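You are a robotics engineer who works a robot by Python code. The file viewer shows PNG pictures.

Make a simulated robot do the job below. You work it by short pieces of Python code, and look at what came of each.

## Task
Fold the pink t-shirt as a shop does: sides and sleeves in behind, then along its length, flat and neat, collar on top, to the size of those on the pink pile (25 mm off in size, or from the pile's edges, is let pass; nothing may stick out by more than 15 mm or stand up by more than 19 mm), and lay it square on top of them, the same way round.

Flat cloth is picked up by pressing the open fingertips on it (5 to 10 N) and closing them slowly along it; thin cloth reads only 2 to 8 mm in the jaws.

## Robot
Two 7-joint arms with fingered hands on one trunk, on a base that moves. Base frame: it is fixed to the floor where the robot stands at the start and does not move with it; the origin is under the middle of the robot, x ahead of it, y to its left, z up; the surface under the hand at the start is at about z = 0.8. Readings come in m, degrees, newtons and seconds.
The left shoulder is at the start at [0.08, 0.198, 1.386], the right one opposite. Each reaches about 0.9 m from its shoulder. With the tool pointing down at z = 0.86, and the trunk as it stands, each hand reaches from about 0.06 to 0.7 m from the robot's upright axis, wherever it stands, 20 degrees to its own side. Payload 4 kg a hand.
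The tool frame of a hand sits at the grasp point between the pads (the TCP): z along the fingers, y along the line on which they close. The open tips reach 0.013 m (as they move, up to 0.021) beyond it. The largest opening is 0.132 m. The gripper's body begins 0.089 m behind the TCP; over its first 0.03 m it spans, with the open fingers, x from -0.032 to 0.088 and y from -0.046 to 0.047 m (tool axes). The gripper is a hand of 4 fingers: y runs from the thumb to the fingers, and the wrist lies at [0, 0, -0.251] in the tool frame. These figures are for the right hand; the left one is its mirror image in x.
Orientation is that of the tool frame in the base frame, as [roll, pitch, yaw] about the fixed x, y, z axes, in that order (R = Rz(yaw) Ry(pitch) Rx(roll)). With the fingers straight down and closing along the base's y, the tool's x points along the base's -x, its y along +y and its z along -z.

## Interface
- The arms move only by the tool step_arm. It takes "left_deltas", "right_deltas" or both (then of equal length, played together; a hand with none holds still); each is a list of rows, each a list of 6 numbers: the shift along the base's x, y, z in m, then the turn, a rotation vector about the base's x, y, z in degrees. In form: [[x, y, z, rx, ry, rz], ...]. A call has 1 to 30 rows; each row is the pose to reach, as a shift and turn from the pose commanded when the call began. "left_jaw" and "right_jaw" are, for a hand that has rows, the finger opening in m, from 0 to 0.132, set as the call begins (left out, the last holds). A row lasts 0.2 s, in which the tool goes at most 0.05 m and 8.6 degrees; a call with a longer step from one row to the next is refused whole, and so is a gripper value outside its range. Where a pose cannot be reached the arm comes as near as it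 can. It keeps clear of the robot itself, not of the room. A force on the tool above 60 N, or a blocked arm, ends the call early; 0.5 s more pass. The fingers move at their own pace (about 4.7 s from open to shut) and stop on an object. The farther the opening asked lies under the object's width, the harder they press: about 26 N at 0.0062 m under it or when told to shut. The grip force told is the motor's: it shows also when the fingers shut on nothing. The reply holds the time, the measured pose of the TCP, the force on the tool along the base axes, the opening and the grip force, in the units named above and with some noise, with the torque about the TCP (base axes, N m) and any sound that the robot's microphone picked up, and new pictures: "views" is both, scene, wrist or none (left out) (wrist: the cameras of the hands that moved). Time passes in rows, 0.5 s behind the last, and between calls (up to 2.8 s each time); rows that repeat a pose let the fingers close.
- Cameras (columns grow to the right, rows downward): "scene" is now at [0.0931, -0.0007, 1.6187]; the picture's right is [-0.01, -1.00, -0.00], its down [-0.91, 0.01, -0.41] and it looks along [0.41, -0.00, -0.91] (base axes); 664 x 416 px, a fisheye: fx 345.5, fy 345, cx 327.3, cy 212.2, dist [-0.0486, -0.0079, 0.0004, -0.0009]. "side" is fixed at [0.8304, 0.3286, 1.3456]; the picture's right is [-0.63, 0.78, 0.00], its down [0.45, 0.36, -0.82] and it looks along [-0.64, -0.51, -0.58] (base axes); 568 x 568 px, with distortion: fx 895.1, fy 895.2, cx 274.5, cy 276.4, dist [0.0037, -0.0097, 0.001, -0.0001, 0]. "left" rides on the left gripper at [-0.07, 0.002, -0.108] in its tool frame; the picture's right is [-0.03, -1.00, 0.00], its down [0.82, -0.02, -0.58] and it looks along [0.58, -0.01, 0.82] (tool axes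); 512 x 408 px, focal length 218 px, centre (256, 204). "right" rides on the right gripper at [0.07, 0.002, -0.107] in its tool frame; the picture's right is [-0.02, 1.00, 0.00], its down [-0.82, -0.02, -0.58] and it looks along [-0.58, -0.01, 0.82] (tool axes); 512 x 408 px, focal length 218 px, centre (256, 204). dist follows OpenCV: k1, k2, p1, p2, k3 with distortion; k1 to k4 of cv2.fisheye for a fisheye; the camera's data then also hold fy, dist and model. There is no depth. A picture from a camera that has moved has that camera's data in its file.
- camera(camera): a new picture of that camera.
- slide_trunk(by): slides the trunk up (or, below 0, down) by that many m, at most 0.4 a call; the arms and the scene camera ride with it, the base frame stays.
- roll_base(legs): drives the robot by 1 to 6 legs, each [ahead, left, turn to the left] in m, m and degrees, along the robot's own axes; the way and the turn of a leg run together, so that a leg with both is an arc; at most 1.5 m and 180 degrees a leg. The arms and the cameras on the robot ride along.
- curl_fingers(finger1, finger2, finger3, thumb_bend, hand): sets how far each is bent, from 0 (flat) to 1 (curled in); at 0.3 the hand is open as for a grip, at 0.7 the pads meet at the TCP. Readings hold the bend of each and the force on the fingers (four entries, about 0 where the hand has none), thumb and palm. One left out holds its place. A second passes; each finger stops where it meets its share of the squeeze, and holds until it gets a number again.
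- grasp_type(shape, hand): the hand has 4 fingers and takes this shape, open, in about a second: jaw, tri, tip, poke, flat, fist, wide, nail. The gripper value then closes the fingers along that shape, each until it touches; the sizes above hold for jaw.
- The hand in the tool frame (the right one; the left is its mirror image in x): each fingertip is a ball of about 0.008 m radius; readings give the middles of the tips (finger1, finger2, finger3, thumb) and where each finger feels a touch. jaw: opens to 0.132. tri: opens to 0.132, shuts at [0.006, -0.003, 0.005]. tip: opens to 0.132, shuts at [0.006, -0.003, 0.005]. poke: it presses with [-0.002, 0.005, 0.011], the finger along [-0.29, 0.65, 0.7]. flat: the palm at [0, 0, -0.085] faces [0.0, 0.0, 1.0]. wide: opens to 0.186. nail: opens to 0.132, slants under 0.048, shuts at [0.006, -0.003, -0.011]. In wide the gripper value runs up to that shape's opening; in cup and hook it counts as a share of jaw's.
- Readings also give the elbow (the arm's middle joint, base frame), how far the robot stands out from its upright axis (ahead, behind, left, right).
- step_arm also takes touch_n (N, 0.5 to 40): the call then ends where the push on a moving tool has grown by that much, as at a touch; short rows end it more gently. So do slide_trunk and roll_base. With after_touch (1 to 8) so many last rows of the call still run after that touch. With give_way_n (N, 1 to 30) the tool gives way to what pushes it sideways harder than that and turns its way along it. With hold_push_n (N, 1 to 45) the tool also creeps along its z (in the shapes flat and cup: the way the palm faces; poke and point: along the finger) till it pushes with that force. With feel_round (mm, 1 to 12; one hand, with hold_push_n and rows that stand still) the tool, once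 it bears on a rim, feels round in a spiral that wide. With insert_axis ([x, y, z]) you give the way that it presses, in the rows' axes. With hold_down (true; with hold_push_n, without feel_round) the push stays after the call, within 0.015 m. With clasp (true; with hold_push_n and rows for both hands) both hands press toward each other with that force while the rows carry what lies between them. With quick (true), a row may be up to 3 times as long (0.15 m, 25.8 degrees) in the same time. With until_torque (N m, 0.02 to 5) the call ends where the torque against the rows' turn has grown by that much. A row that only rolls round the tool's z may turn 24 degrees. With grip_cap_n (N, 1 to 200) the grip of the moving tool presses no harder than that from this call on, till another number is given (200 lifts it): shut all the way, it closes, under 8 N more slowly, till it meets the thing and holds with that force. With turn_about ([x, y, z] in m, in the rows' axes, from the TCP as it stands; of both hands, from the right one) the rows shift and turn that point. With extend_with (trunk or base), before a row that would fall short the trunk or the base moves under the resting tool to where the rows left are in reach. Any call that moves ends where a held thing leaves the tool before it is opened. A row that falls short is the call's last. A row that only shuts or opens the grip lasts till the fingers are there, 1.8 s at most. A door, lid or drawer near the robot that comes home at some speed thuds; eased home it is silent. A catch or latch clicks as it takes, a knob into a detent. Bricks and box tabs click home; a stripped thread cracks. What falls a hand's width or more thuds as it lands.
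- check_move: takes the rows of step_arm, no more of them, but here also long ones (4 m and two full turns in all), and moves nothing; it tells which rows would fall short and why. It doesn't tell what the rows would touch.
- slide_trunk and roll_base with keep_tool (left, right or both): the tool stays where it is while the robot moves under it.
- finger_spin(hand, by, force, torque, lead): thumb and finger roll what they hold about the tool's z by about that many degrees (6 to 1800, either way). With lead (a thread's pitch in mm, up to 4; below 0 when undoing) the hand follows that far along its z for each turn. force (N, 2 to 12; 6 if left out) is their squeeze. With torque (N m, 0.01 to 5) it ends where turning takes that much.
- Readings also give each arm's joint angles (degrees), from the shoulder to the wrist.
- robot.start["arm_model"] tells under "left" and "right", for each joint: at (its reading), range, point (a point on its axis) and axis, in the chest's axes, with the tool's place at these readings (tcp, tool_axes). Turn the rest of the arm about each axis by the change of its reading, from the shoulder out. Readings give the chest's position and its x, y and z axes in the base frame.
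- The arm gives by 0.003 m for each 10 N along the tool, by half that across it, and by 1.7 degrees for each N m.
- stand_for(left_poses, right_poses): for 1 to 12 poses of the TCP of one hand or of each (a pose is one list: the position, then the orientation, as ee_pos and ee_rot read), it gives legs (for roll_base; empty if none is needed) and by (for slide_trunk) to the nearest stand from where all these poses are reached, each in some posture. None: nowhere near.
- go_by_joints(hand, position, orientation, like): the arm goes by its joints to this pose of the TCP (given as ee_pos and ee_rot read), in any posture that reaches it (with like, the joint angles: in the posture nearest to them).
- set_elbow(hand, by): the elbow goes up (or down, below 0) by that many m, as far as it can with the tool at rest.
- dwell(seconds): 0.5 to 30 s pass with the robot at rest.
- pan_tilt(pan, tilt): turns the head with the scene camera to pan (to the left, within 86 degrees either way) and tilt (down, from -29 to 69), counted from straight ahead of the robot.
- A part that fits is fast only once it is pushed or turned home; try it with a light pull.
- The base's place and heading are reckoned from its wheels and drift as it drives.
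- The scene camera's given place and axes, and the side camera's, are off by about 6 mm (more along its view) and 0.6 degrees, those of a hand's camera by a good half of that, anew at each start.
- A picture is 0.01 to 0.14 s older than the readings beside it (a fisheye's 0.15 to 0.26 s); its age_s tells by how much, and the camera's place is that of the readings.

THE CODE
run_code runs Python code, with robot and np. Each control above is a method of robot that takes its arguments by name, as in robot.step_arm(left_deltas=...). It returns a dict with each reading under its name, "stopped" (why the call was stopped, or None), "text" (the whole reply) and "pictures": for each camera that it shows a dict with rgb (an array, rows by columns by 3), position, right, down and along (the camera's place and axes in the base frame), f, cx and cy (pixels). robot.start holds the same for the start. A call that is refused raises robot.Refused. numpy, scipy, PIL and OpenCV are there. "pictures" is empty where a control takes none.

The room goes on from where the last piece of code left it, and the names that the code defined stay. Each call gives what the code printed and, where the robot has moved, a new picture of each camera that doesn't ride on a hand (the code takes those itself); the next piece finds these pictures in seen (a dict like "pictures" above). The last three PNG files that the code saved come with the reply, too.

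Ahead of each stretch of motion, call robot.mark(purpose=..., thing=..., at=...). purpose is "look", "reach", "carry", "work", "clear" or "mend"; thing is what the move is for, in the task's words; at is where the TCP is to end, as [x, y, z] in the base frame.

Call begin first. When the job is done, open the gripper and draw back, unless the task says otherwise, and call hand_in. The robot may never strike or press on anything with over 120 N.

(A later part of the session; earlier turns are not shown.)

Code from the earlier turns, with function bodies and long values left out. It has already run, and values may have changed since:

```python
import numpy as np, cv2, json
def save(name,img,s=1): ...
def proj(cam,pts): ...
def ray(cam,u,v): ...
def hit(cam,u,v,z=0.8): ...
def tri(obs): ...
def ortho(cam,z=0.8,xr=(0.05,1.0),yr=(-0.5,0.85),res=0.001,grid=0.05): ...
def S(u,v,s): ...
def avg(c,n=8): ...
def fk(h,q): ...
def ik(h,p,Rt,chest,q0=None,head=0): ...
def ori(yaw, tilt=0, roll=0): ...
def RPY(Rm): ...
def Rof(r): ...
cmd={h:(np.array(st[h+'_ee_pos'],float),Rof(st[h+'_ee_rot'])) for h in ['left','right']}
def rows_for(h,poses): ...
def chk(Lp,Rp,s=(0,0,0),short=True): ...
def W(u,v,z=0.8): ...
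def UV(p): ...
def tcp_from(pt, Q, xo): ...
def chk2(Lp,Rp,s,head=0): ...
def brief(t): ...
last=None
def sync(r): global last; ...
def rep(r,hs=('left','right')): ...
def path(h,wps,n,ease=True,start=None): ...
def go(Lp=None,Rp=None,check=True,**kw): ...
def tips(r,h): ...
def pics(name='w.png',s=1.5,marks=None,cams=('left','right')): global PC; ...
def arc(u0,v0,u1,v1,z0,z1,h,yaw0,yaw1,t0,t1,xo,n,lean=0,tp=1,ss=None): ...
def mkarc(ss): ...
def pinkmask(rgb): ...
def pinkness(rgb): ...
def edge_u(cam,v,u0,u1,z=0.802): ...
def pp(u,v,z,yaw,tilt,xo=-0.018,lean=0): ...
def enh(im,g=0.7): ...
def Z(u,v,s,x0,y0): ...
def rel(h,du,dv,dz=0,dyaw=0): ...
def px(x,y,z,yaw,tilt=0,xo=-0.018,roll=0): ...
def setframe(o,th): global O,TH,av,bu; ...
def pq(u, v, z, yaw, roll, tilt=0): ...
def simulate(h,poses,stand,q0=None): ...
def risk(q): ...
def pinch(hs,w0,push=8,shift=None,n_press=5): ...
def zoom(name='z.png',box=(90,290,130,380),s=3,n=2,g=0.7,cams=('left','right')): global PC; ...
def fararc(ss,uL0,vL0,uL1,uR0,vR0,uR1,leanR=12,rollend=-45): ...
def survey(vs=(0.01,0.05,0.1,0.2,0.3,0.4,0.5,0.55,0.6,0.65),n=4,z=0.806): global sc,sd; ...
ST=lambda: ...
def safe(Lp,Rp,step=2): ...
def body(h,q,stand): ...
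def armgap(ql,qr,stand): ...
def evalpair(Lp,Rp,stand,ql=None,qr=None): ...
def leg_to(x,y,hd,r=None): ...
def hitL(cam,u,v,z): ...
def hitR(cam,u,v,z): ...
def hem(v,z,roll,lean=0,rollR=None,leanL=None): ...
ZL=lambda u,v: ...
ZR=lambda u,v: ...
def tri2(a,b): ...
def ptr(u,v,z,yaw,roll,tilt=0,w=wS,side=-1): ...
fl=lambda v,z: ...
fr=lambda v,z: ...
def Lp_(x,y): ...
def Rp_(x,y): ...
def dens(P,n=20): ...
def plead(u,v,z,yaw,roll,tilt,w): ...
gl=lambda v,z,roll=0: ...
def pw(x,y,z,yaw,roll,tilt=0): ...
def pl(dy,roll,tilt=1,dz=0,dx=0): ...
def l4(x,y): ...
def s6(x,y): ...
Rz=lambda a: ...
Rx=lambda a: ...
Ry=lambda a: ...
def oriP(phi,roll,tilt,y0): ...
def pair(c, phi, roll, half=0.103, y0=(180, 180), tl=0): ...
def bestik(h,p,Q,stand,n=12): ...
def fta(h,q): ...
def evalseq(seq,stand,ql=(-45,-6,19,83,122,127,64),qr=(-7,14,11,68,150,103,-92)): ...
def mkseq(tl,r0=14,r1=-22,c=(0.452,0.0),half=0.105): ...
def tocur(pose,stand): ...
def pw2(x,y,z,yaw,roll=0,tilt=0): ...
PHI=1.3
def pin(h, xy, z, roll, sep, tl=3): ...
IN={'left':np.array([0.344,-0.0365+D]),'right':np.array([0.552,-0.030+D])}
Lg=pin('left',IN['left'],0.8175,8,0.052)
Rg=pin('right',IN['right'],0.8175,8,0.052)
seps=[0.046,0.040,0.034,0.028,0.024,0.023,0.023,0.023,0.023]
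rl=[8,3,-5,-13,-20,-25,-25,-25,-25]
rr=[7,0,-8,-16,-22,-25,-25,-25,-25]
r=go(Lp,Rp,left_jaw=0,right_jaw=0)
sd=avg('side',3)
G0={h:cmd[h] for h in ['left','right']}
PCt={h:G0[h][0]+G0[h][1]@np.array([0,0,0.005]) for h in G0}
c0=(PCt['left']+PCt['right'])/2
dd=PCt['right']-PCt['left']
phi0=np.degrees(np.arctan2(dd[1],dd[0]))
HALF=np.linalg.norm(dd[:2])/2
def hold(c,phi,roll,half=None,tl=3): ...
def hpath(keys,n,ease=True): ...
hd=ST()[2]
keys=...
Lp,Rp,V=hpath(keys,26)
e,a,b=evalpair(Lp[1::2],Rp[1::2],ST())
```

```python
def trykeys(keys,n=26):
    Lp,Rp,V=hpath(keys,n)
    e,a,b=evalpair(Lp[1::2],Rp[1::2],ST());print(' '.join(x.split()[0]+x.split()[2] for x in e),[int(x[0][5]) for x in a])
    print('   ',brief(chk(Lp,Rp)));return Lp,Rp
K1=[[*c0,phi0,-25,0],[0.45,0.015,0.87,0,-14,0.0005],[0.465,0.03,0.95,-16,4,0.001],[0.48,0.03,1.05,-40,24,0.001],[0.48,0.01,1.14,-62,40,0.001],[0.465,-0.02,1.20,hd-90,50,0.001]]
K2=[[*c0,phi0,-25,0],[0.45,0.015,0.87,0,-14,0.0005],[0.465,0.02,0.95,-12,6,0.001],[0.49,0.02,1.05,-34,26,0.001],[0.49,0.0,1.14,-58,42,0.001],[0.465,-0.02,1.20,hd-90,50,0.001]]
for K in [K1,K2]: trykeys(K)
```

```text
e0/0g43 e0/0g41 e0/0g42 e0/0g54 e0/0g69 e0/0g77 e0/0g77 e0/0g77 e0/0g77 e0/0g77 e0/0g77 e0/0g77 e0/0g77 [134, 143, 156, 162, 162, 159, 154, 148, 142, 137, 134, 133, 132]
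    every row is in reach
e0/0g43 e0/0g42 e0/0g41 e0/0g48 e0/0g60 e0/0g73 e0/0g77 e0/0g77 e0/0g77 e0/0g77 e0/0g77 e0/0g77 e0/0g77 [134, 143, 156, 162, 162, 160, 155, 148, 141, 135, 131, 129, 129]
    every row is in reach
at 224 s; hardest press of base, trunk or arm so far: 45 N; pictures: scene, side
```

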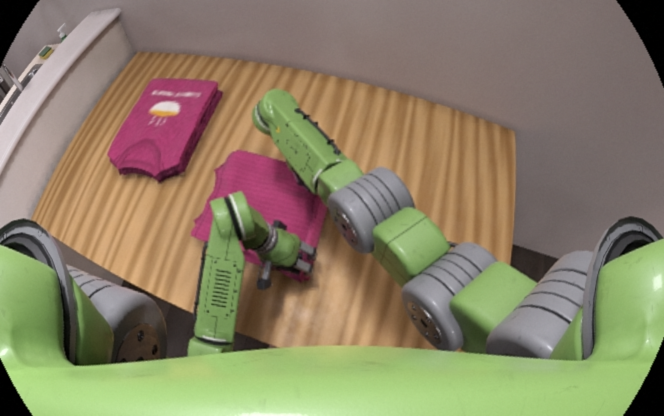

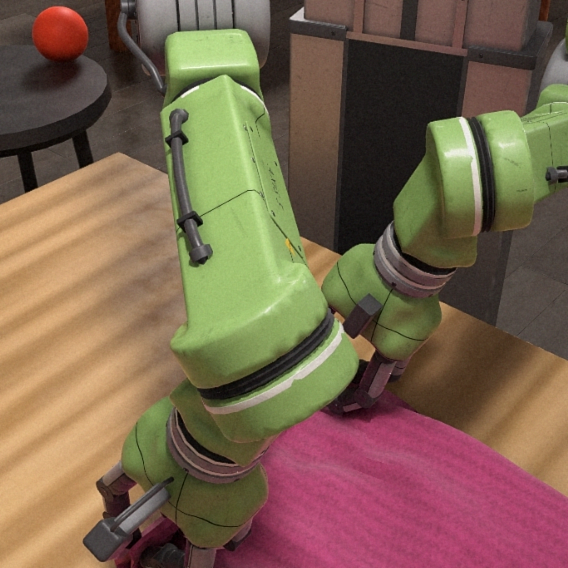

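```python
Lp,Rp,V=hpath(K2,30)
robot.mark(purpose='carry',thing='folded pink t-shirt',at=list(map(float,Lp[-1][0])))
r=go(Lp,Rp)
HV=V[-1]
pics('w.png',1.5)
sc=avg('scene',3);save('a.png',sc['rgb'],2)
```

```text
t 231.1 stopped None base [0.0712, -0.1312, 15.6] chest [0.0713, -0.1299, 1.3311]
  left [0.4328, 0.0804, 1.2032] [-129.8, -2.1, -76.7] F [-2.2, 0.0, 1.0] w 0.0 g 25.8 ff [0.1, 0.0, 0.0, 0.1, 0.2, 0.0] q [-30.6, -49.6, 82.7, 122.5, 106.8, 137.2, -37.9]
  right [0.4898, -0.1228, 1.2029] [-130.0, 1.8, -72.2] F [-1.8, -0.6, -1.4] w 0.0018 g 26.6 ff [0.1, 0.1, 0.0, 0.1, 0.1, 0.0] q [-31.1, -46.9, 81.3, 122.4, 104.7, 139.6, -40.4]
at 232 s; hardest press of base, trunk or arm so far: 45 N; pictures: scene, side, w.png, a.png
```

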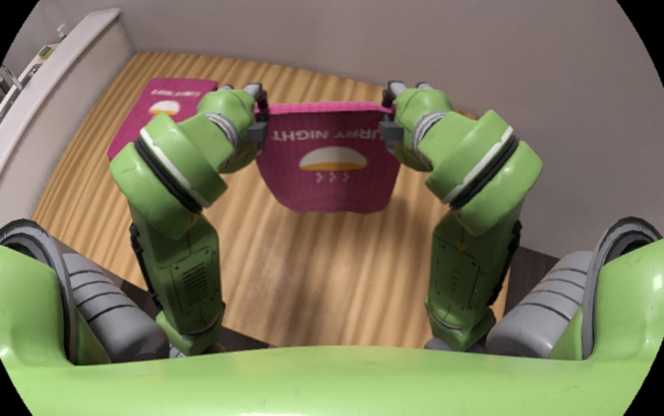

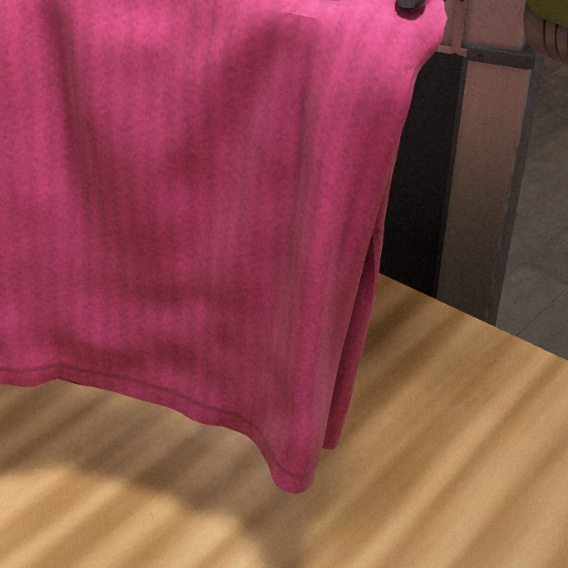

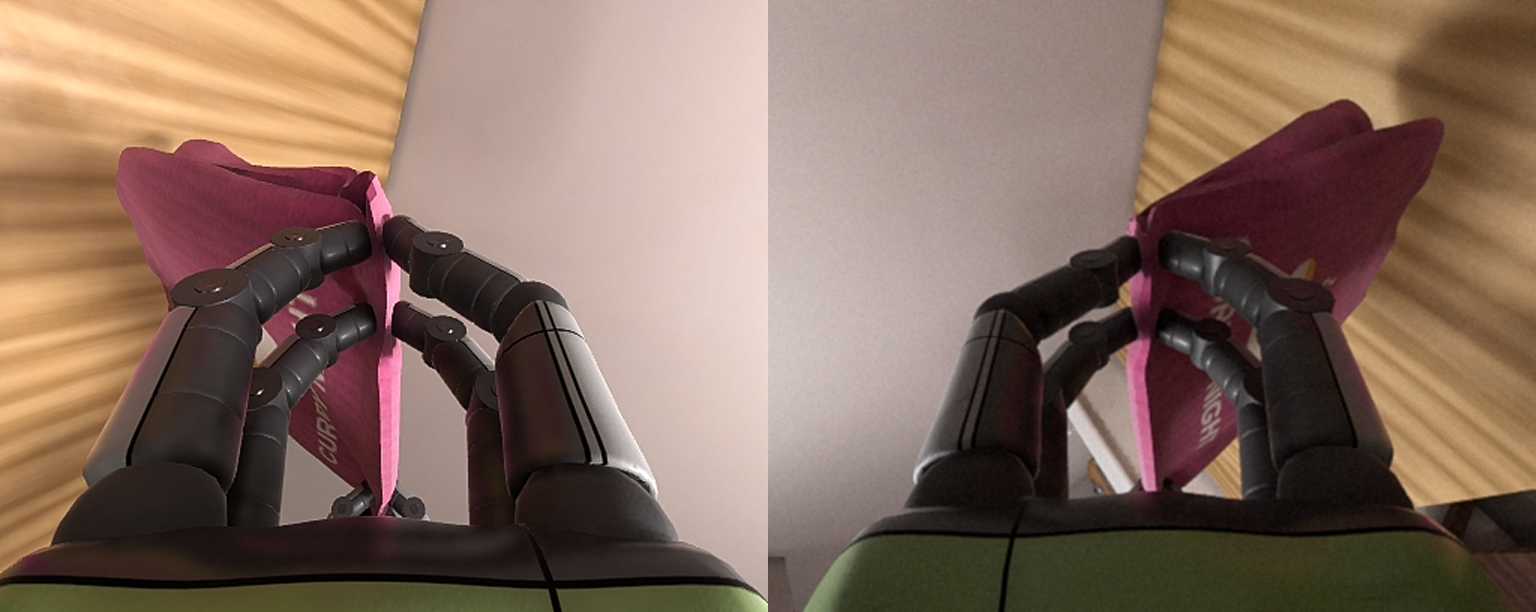

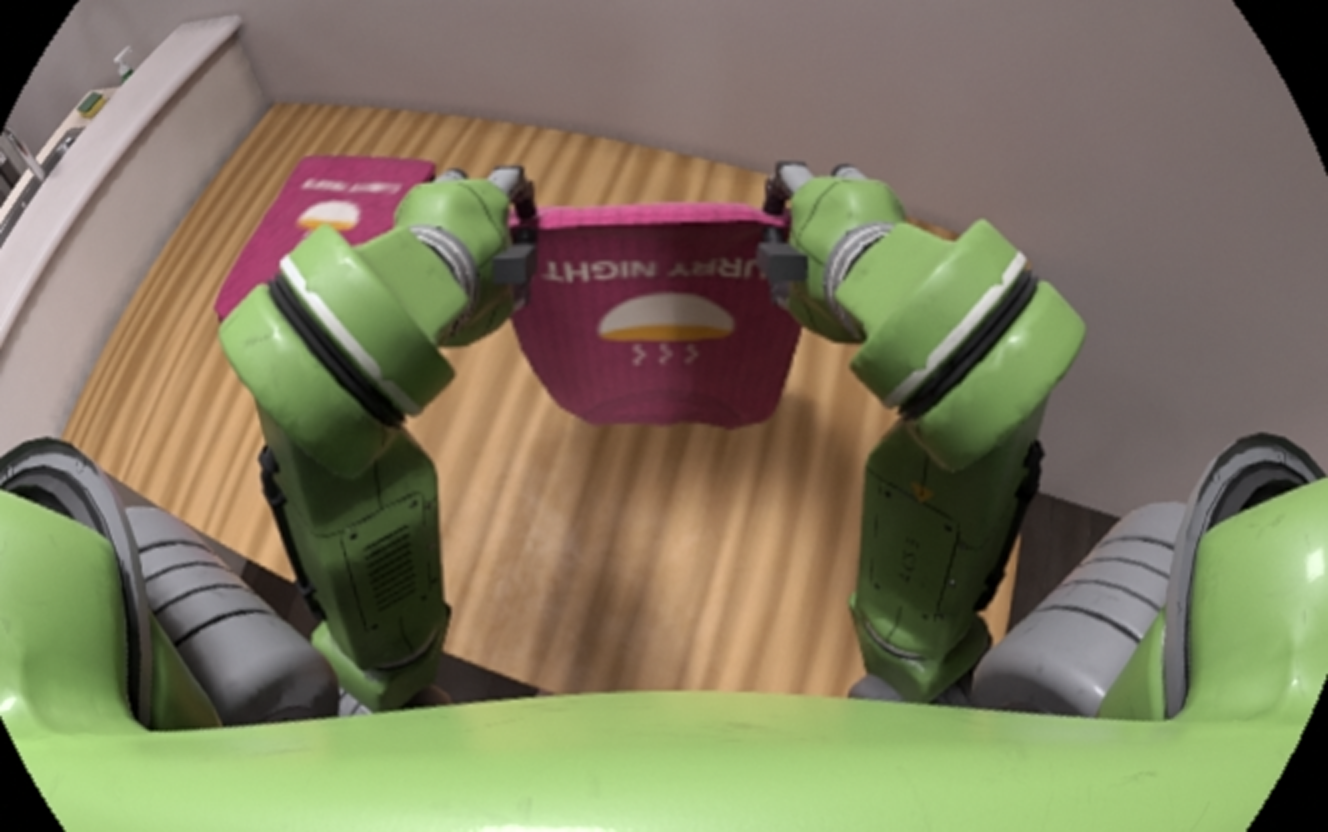

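```python
PC={c:avg(c,4) for c in ['left','right']};sc=avg('scene',5);sd=avg('side',4)
save('a.png',enh(cv2.resize(sc['rgb'][90:230,235:425],None,fx=7,fy=7,interpolation=cv2.INTER_CUBIC),0.6))
save('b.png',np.hstack([enh(cv2.resize(PC['left']['rgb'][70:260,60:280],None,fx=3.5,fy=3.5,interpolation=cv2.INTER_CUBIC),0.6),enh(cv2.resize(PC['right']['rgb'][50:240,240:460],None,fx=3.5,fy=3.5,interpolation=cv2.INTER_CUBIC),0.6)]))
save('c.png',enh(cv2.resize(sd['rgb'],None,fx=2,fy=2,interpolation=cv2.INTER_CUBIC),0.7))
```

```text
at 232 s; hardest press of base, trunk or arm so far: 45 N; pictures: a.png, b.png, c.png
```

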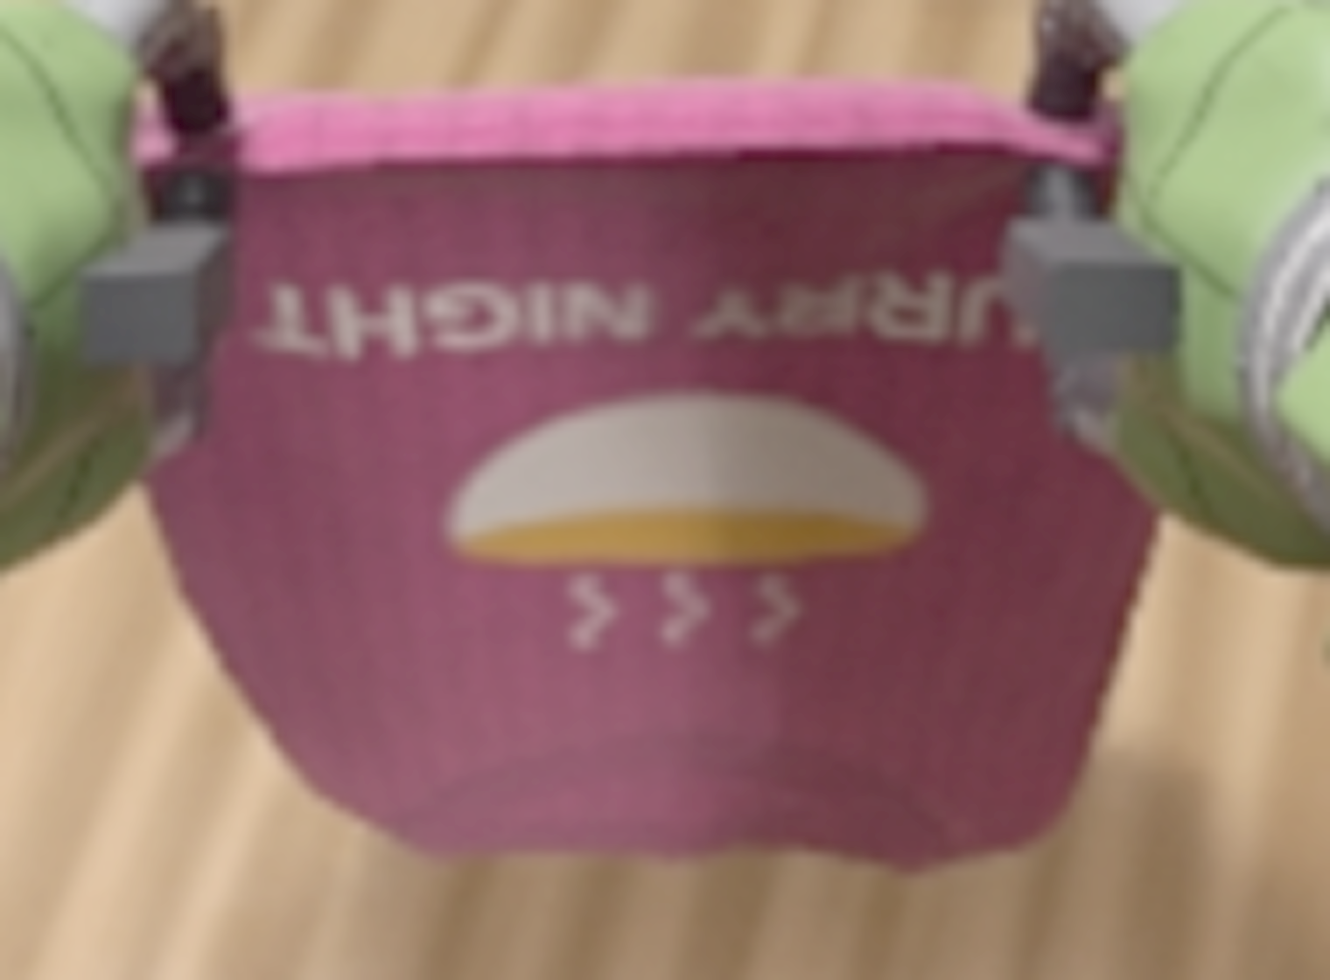

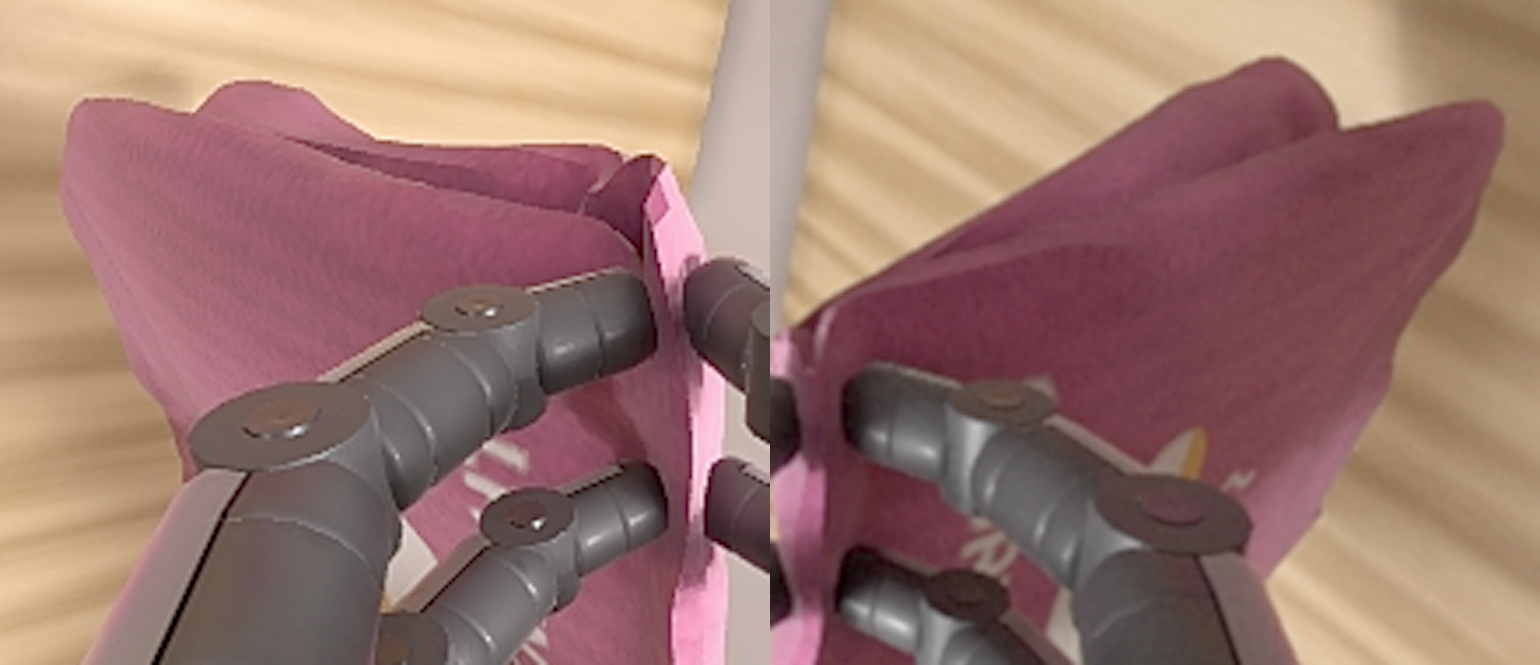

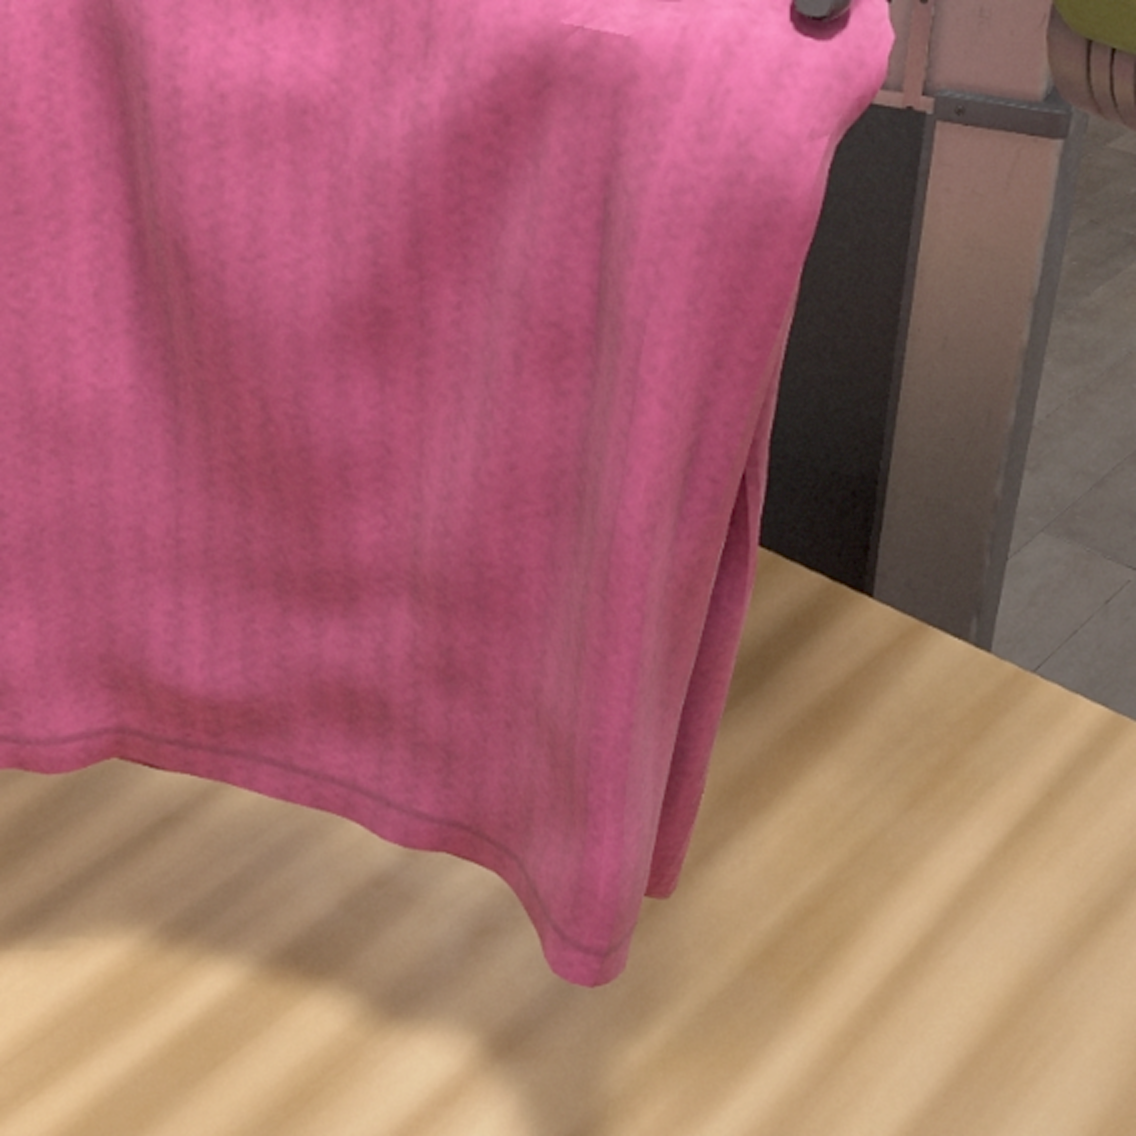

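```python
robot.mark(purpose='carry',thing='folded pink t-shirt to the pink pile',at=[0.385,0.645,1.2])
r=robot.roll_base(legs=[leg_to(-0.025,0.52,2.5)]);sync(r);rep(r)
sc=avg('scene',5);save('a.png',sc['rgb'],2)
pics('w.png',1.5)
```

```text
t 240.0 stopped stopped in leg 1: the robot was blocked (the scanner: something stands in the base's way); the commanded pose is now the measured one base [-0.0225, 0.4238, 5.3] chest [-0.0206, 0.4256, 1.3311]
  left [0.3717, 0.5702, 1.2031] [-129.8, -2.1, -86.6] F [-0.3, 1.2, -0.2] w 0.0 g 26.6 ff [0.0, 0.1, 0.1, 0.0, 0.0, 0.0] q [-30.6, -49.6, 82.6, 122.5, 106.8, 137.1, -37.9]
  right [0.393, 0.36, 1.2028] [-129.9, 1.8, -82.2] F [-1.5, -1.1, -0.9] w 0.0018 g 26.3 ff [0.0, 0.0, 0.0, 0.0, 0.0, 0.0] q [-31.0, -46.8, 81.2, 122.4, 104.8, 139.5, -40.4]
at 240 s; hardest press of base, trunk or arm so far: 45 N; pictures: scene, side, a.png, w.png
```

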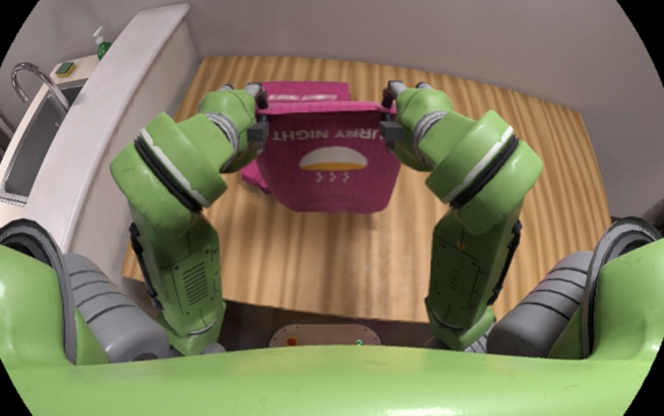

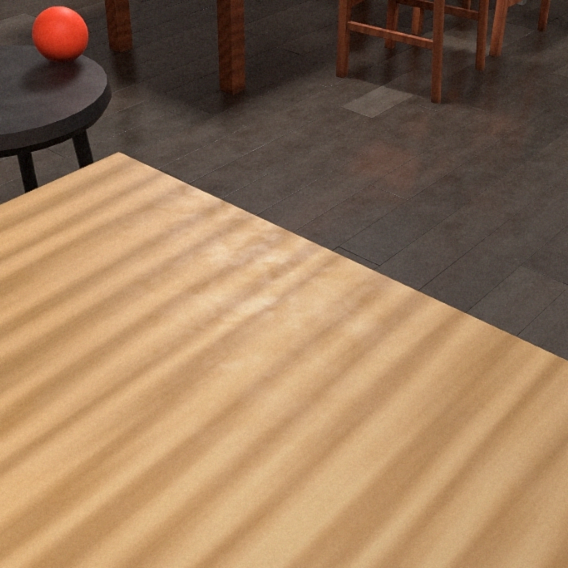

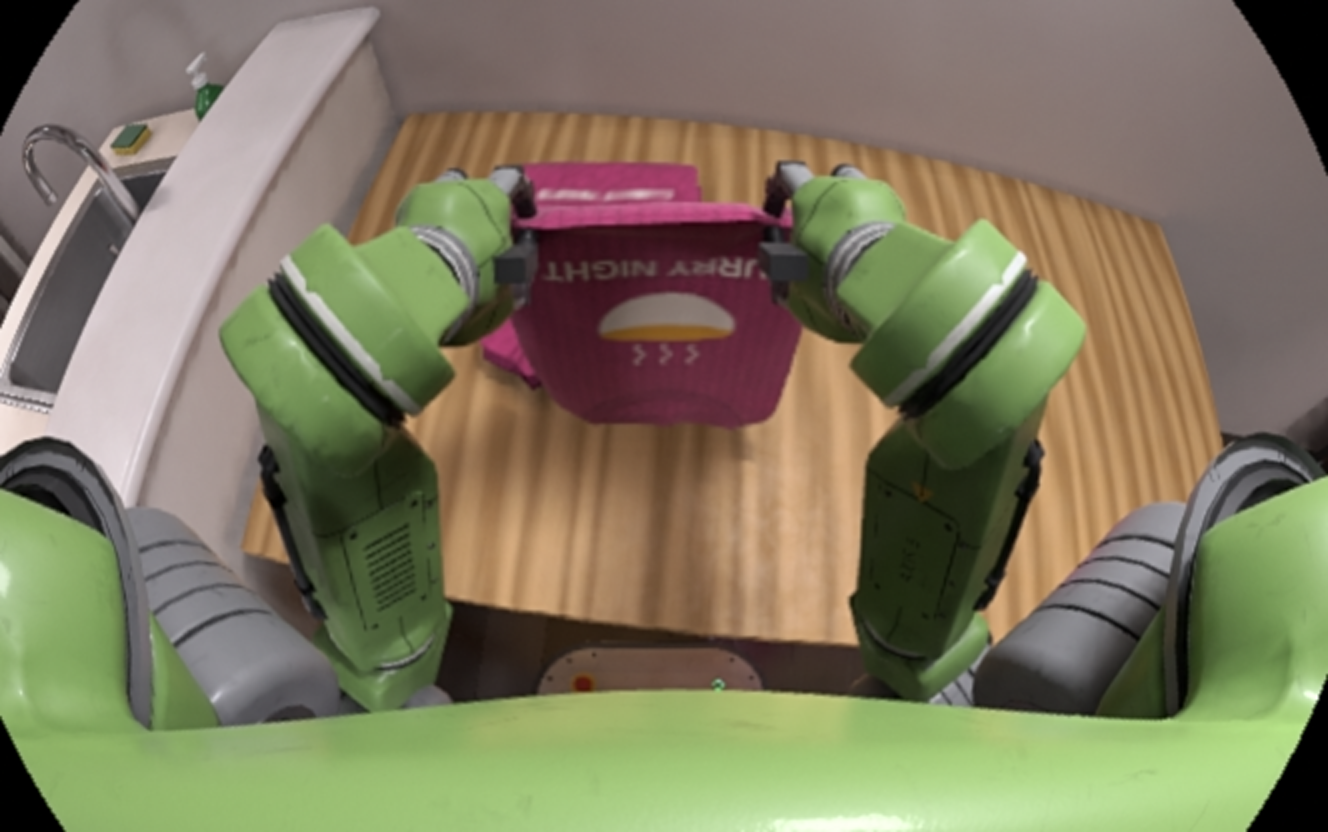

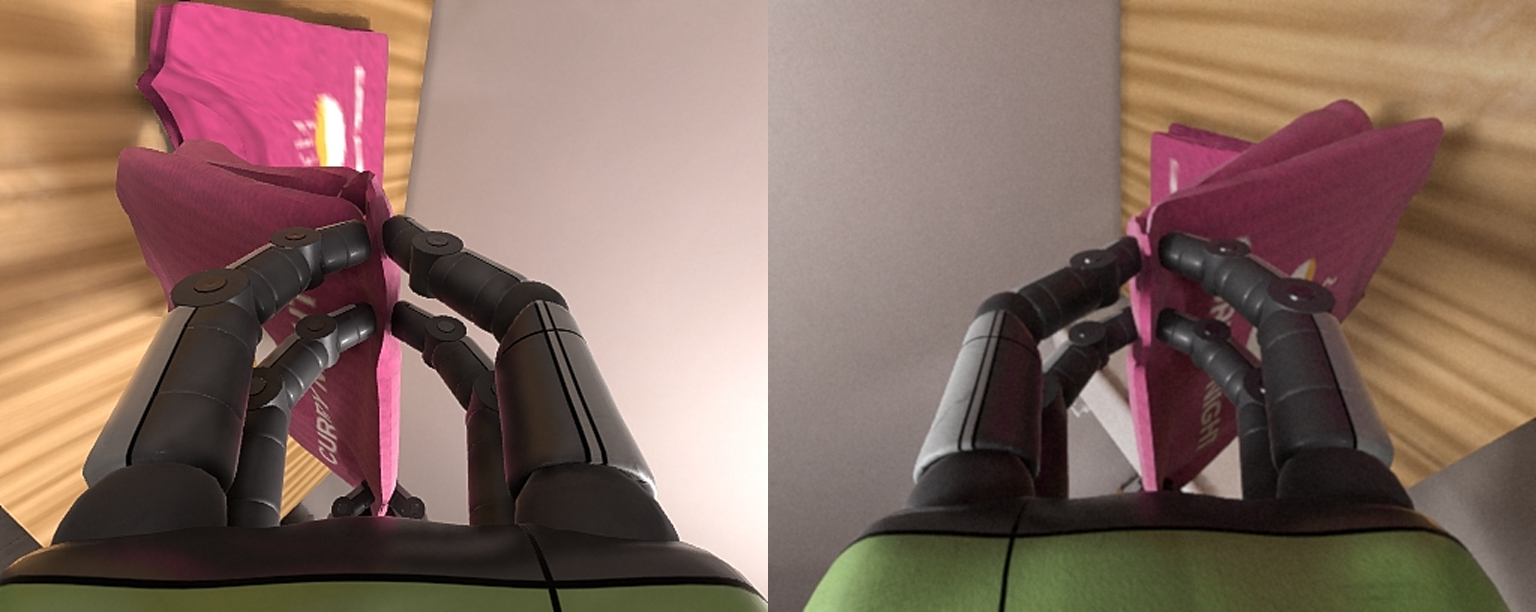

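```python
print(r['text'][:900])
SC_B=sc;PC_B={c:avg(c,4) for c in ['left','right']}
robot.mark(purpose='look',thing='floor to the left of the base',at=list(map(float,cmd['left'][0])))
r2=robot.pan_tilt(pan=70,tilt=62)
sc2=avg('scene',4);save('a.png',enh(cv2.resize(sc2['rgb'],None,fx=2,fy=2,interpolation=cv2.INTER_CUBIC),0.6))
print(sc2['position'])
```

```text
clock: 240.0
left_ee_pos: [0.3717, 0.5702, 1.2031]
left_ee_rot: [-129.8, -2.1, -86.6]
left_force: [-0.3, 1.2, -0.2]
left_torque: [-0.2, -0.01, -0.09]
left_width: 0.0
left_grip_force: 26.6
left_shape: jaw
left_bend: [0.7, 0.7, 0.68, 0.7]
left_finger forces: [0.0, 0.1, 0.1, 0.0, 0.0, 0.0]
left_fingertips: [[-0.017, 0.0094, 0.0035], [0.0185, 0.0069, 0.0051], [0.0173, -0.01, 0.0053], [-0.0195, -0.0068, 0.0065]]
left_joint angles: [-30.6, -49.6, 82.6, 122.5, 106.8, 137.1, -37.9]
left_elbow: [0.034, 0.632, 1.101]
right_ee_pos: [0.393, 0.36, 1.2028]
right_ee_rot: [-129.9, 1.8, -82.2]
right_force: [-1.5, -1.1, -0.9]
right_torque: [0.19, -0.07, 0.25]
right_width: 0.0018
right_grip_force: 26.3
right_shape: jaw
right_bend: [0.7, 0.71, 0.68, 0.7]
right_finger forces: [0.0, 0.0, 0.0, 0.0, 0.0, 0.0]
right_fingertips: [[0.0185, 0.0086, 0.0045], [-0.018, 0.0062, 0.0045], [-0.0181, -0.0119, 0.0047], [0.0
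[0.0262 0.4936 1.5683]
at 242 s; hardest press of base, trunk or arm so far: 45 N; pictures: scene, side, a.png
```

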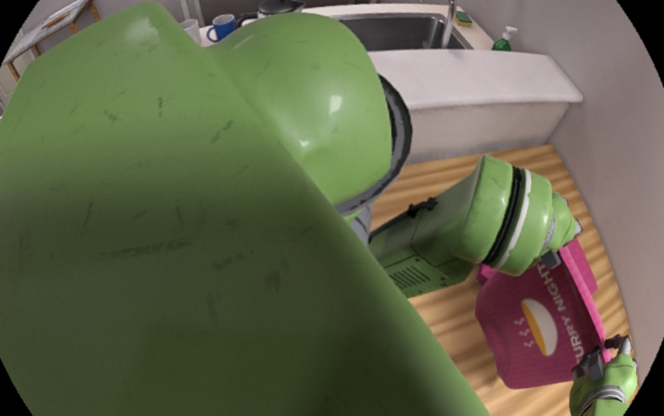

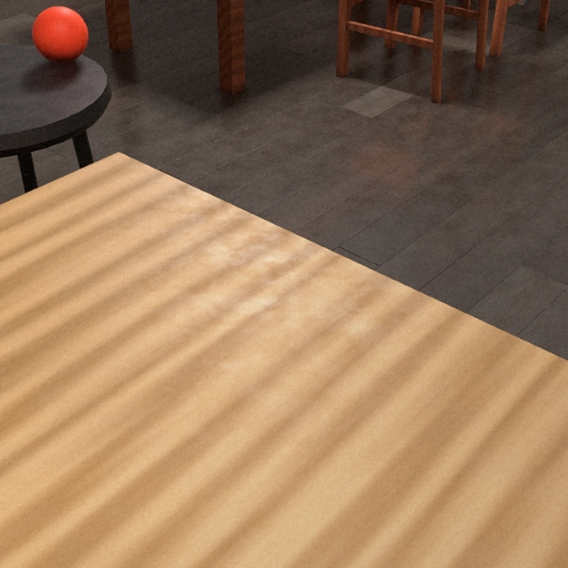

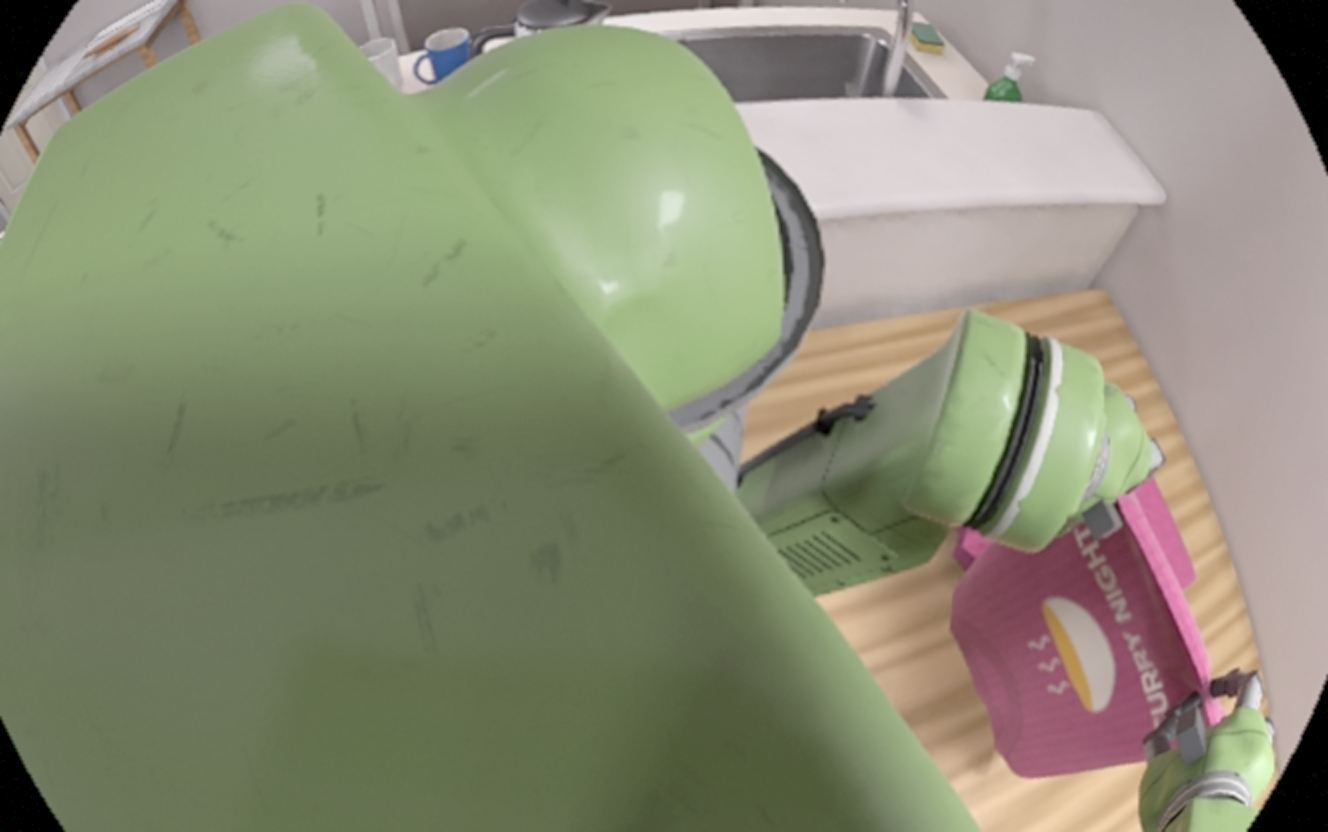

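```python
robot.mark(purpose='look',thing='pink pile',at=list(map(float,cmd['left'][0])))
r2=robot.pan_tilt(pan=0,tilt=66)
sc=avg('scene',5);PC={c:avg(c,4) for c in ['left','right']}
box=((0.38,0.88),(0.33,0.78))
save('a.png',np.hstack([ortho(PC['left'],0.845,*box,0.0006),ortho(PC['right'],0.845,*box,0.0006)]))
save('b.png',ortho(sc,0.845,*box,0.0006))
save('c.png',PC['left']['rgb'][0:140,70:290],6)
```

```text
at 244 s; hardest press of base, trunk or arm so far: 45 N; pictures: scene, side, a.png, b.png, c.png
```

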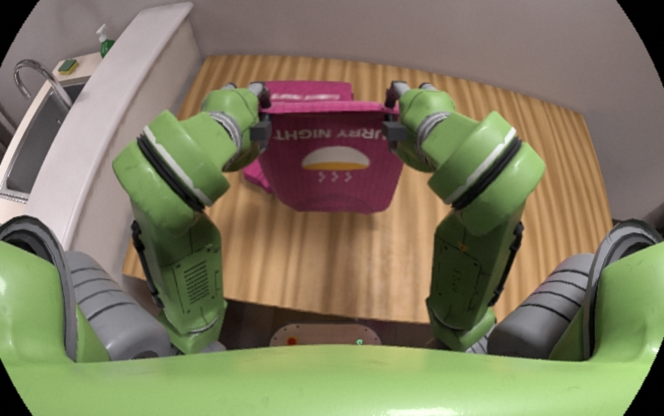

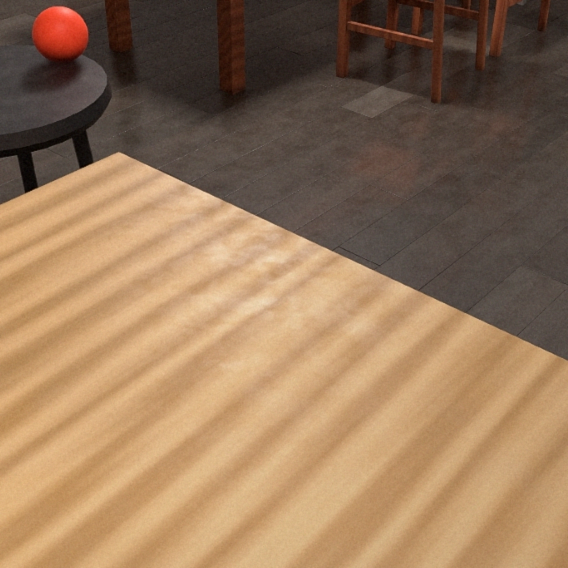

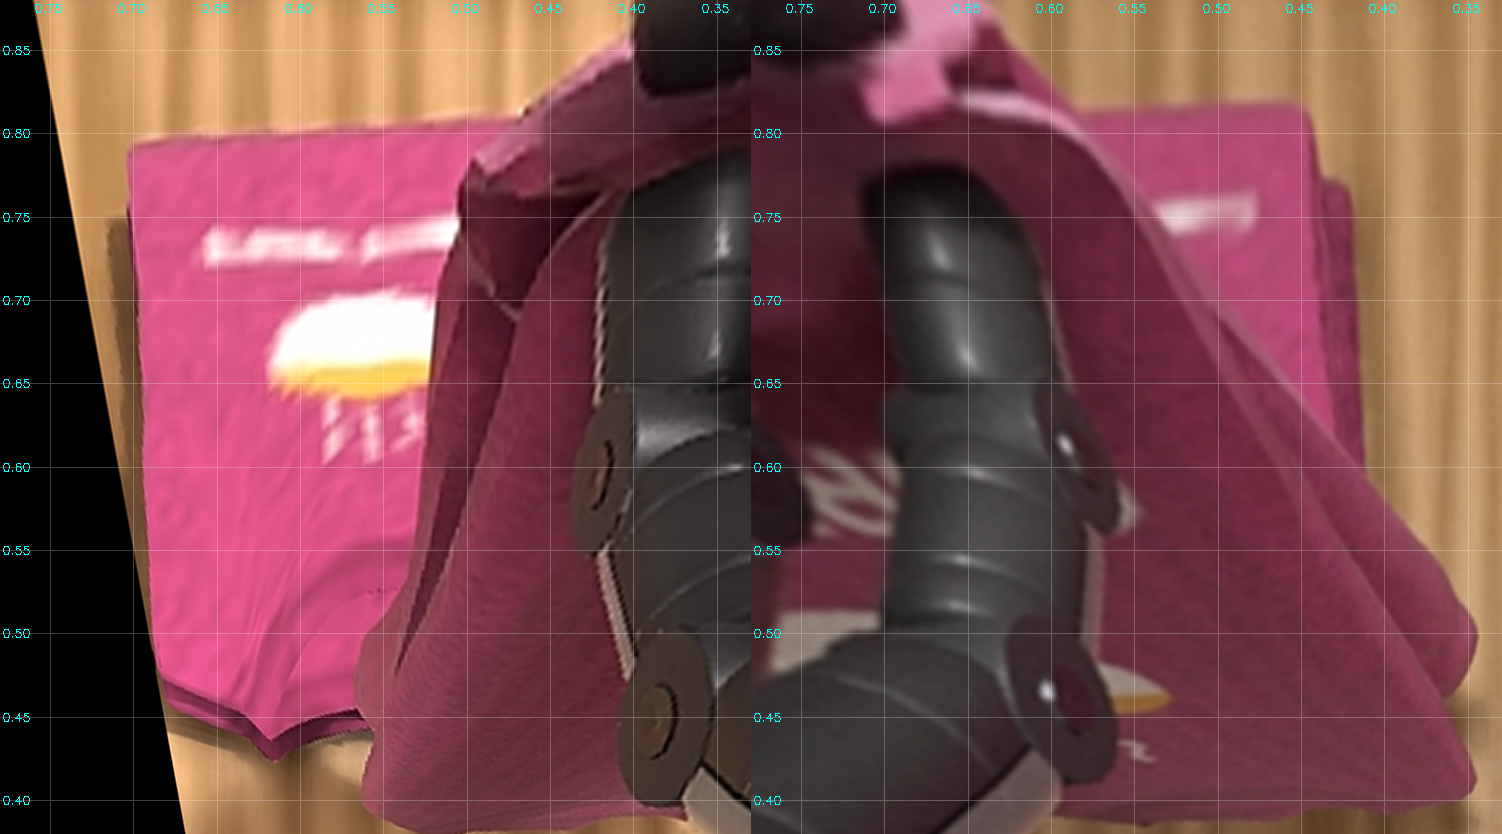

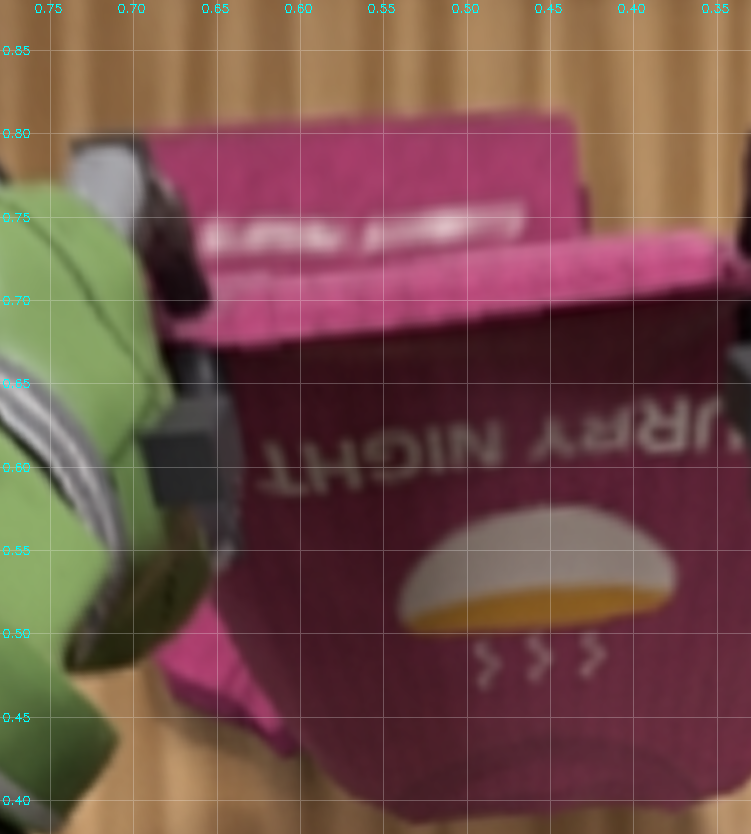

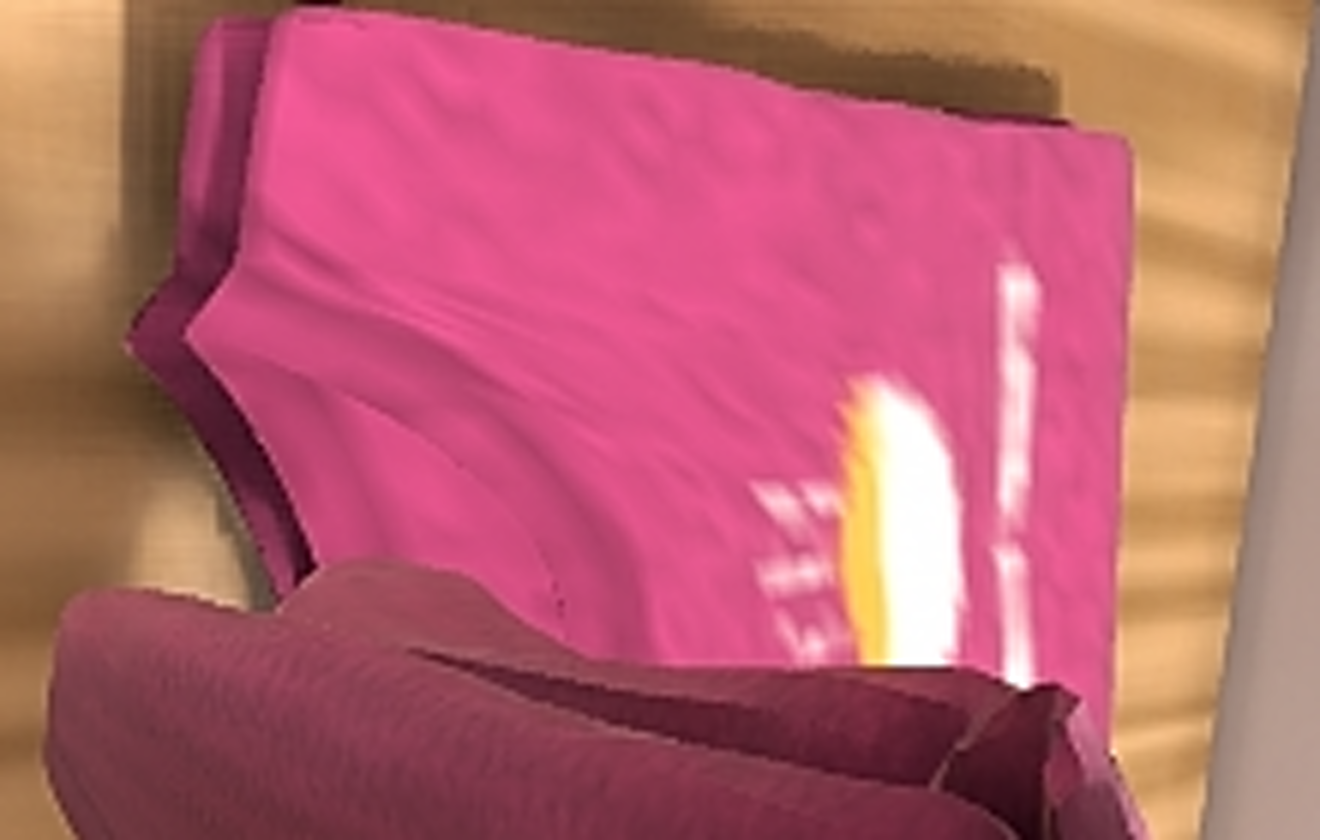

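```python
def curhold():
    P={h:cmd[h][0]+cmd[h][1]@np.array([0,0,0.005]) for h in ['left','right']}
    c=(P['left']+P['right'])/2;d=P['right']-P['left'];return c,np.degrees(np.arctan2(d[1],d[0])),np.linalg.norm(d[:2])/2
c,ph,hf=curhold();print(c,ph,hf,HALF)
AX=3.4;yc=lambda x: 0.547+(x-0.45)*np.tan(np.radians(AX))
K=[[*c,ph,50,0.001],[0.374,0.52,1.178,-86,48,0.001],[0.372,yc(0.372),1.147,AX-90,44,0.001],[0.405,yc(0.405),1.119,AX-90,40,0.001],[0.47,yc(0.47),1.112,AX-90,36,0.001],[0.53,yc(0.53),1.087,AX-90,32,0.001],[0.575,yc(0.575),1.055,AX-90,28,0.001]]
Lp,Rp=trykeys(K,28)
print(np.array(rows_for('left',Lp[:2])).round(4),np.array(rows_for('right',Rp[:2])).round(4))
safe(Lp,Rp,4)
for st in [(0.13,0.424,10,-0.055),(0.14,0.424,11,-0.055),(0.14,0.424,11,-0.1),(0.14,0.424,5.3,-0.055),(0.15,0.424,14,-0.055)]:
    seq=[hold((0.575,yc(0.575),1.055),AX-90,28),hold((0.7,yc(0.7),0.95),AX-90,12),hold((0.79,yc(0.79),0.868),AX-90,0),hold((0.80,yc(0.80),0.868),AX-90,-6)]
    o=evalseq(seq,st,last['left_joint angles'],last['right_joint angles']);print(st,[(round(x[1]),round(y[1])) for x,y in zip(o[5],o[6])],np.round(o[:5]),o[5][2][0].round(),o[6][2][0].round())
```

```text
[0.3862 0.4655 1.1997] -84.21474456133555 0.10538192151001544 0.10403004373737434
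e0/0g77 e0/0g77 e0/0g77 e0/0g77 e0/0g77 e0/0g77 e0/0g77 e0/0g77 e0/0g77 e0/0g77 e0/0g77 e0/0g77 e0/0g77 e0/0g77 [137, 137, 137, 137, 137, 136, 137, 138, 137, 135, 133, 131, 130, 129]
    every row is in reach
[[-0.0009  0.0048 -0.001   0.1606  0.1906 -0.1703]
 [-0.0022  0.0114 -0.0024  0.1539  0.2637 -0.3948]] [[-0.0017  0.0054 -0.0007  0.1164  0.0978  0.0354]
 [-0.0037  0.012  -0.0021  0.1097  0.171  -0.1891]]
left err 0.0 risk [-43.  -5.   4.   1.   0.  -0.  -0.] [ -0.  -2.  61.  73. 137. 130. -48.]
right err 0.0 risk [-79. -87. -70. -36. -13.  -1.  -0.] [-21.   4.  56.  70. 125. 129. -28.]
(0.13, 0.424, 10, -0.055) [(0, 0), (0, 0), (0, 0), (14, 6)] [ 24.  -0.  75. 105. 155.] [ -5.  66.  -6.  21. 154.  97. -31.] [-10.  48.  10.  31. 148. 108. -17.]
(0.14, 0.424, 11, -0.055) [(0, 0), (0, 0), (0, 0), (11, 1)] [ 19.  -0.  75. 105. 154.] [ -6.  57.   3.  24. 151. 102. -34.] [-10.  42.  15.  36. 146. 112. -19.]
(0.14, 0.424, 11, -0.1) [(0, 0), (0, 0), (0, 0), (6, 0)] [ 11.  -0.  75. 108. 153.] [ -6.  51.  15.  27. 146. 114. -39.] [-10.  39.  24.  36. 141. 121. -24.]
(0.14, 0.424, 5.3, -0.055) [(0, 0), (0, 0), (0, 0), (4, 9)] [ 15.   6.  75. 105. 156.] [  0.  44.  15.  31. 147. 111. -38.] [-16.  53.   6.  28. 150. 104. -15.]
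(0.15, 0.424, 14, -0.055) [(0, 0), (0, 0), (0, 0), (12, 0)] [ 20.  -0.  75. 106. 154.] [ -9.  58.   2.  24. 151. 102. -33.] [ -7.  34.  22.  41. 143. 117. -22.]
at 244 s; hardest press of base, trunk or arm so far: 45 N; pictures: scene, side
```

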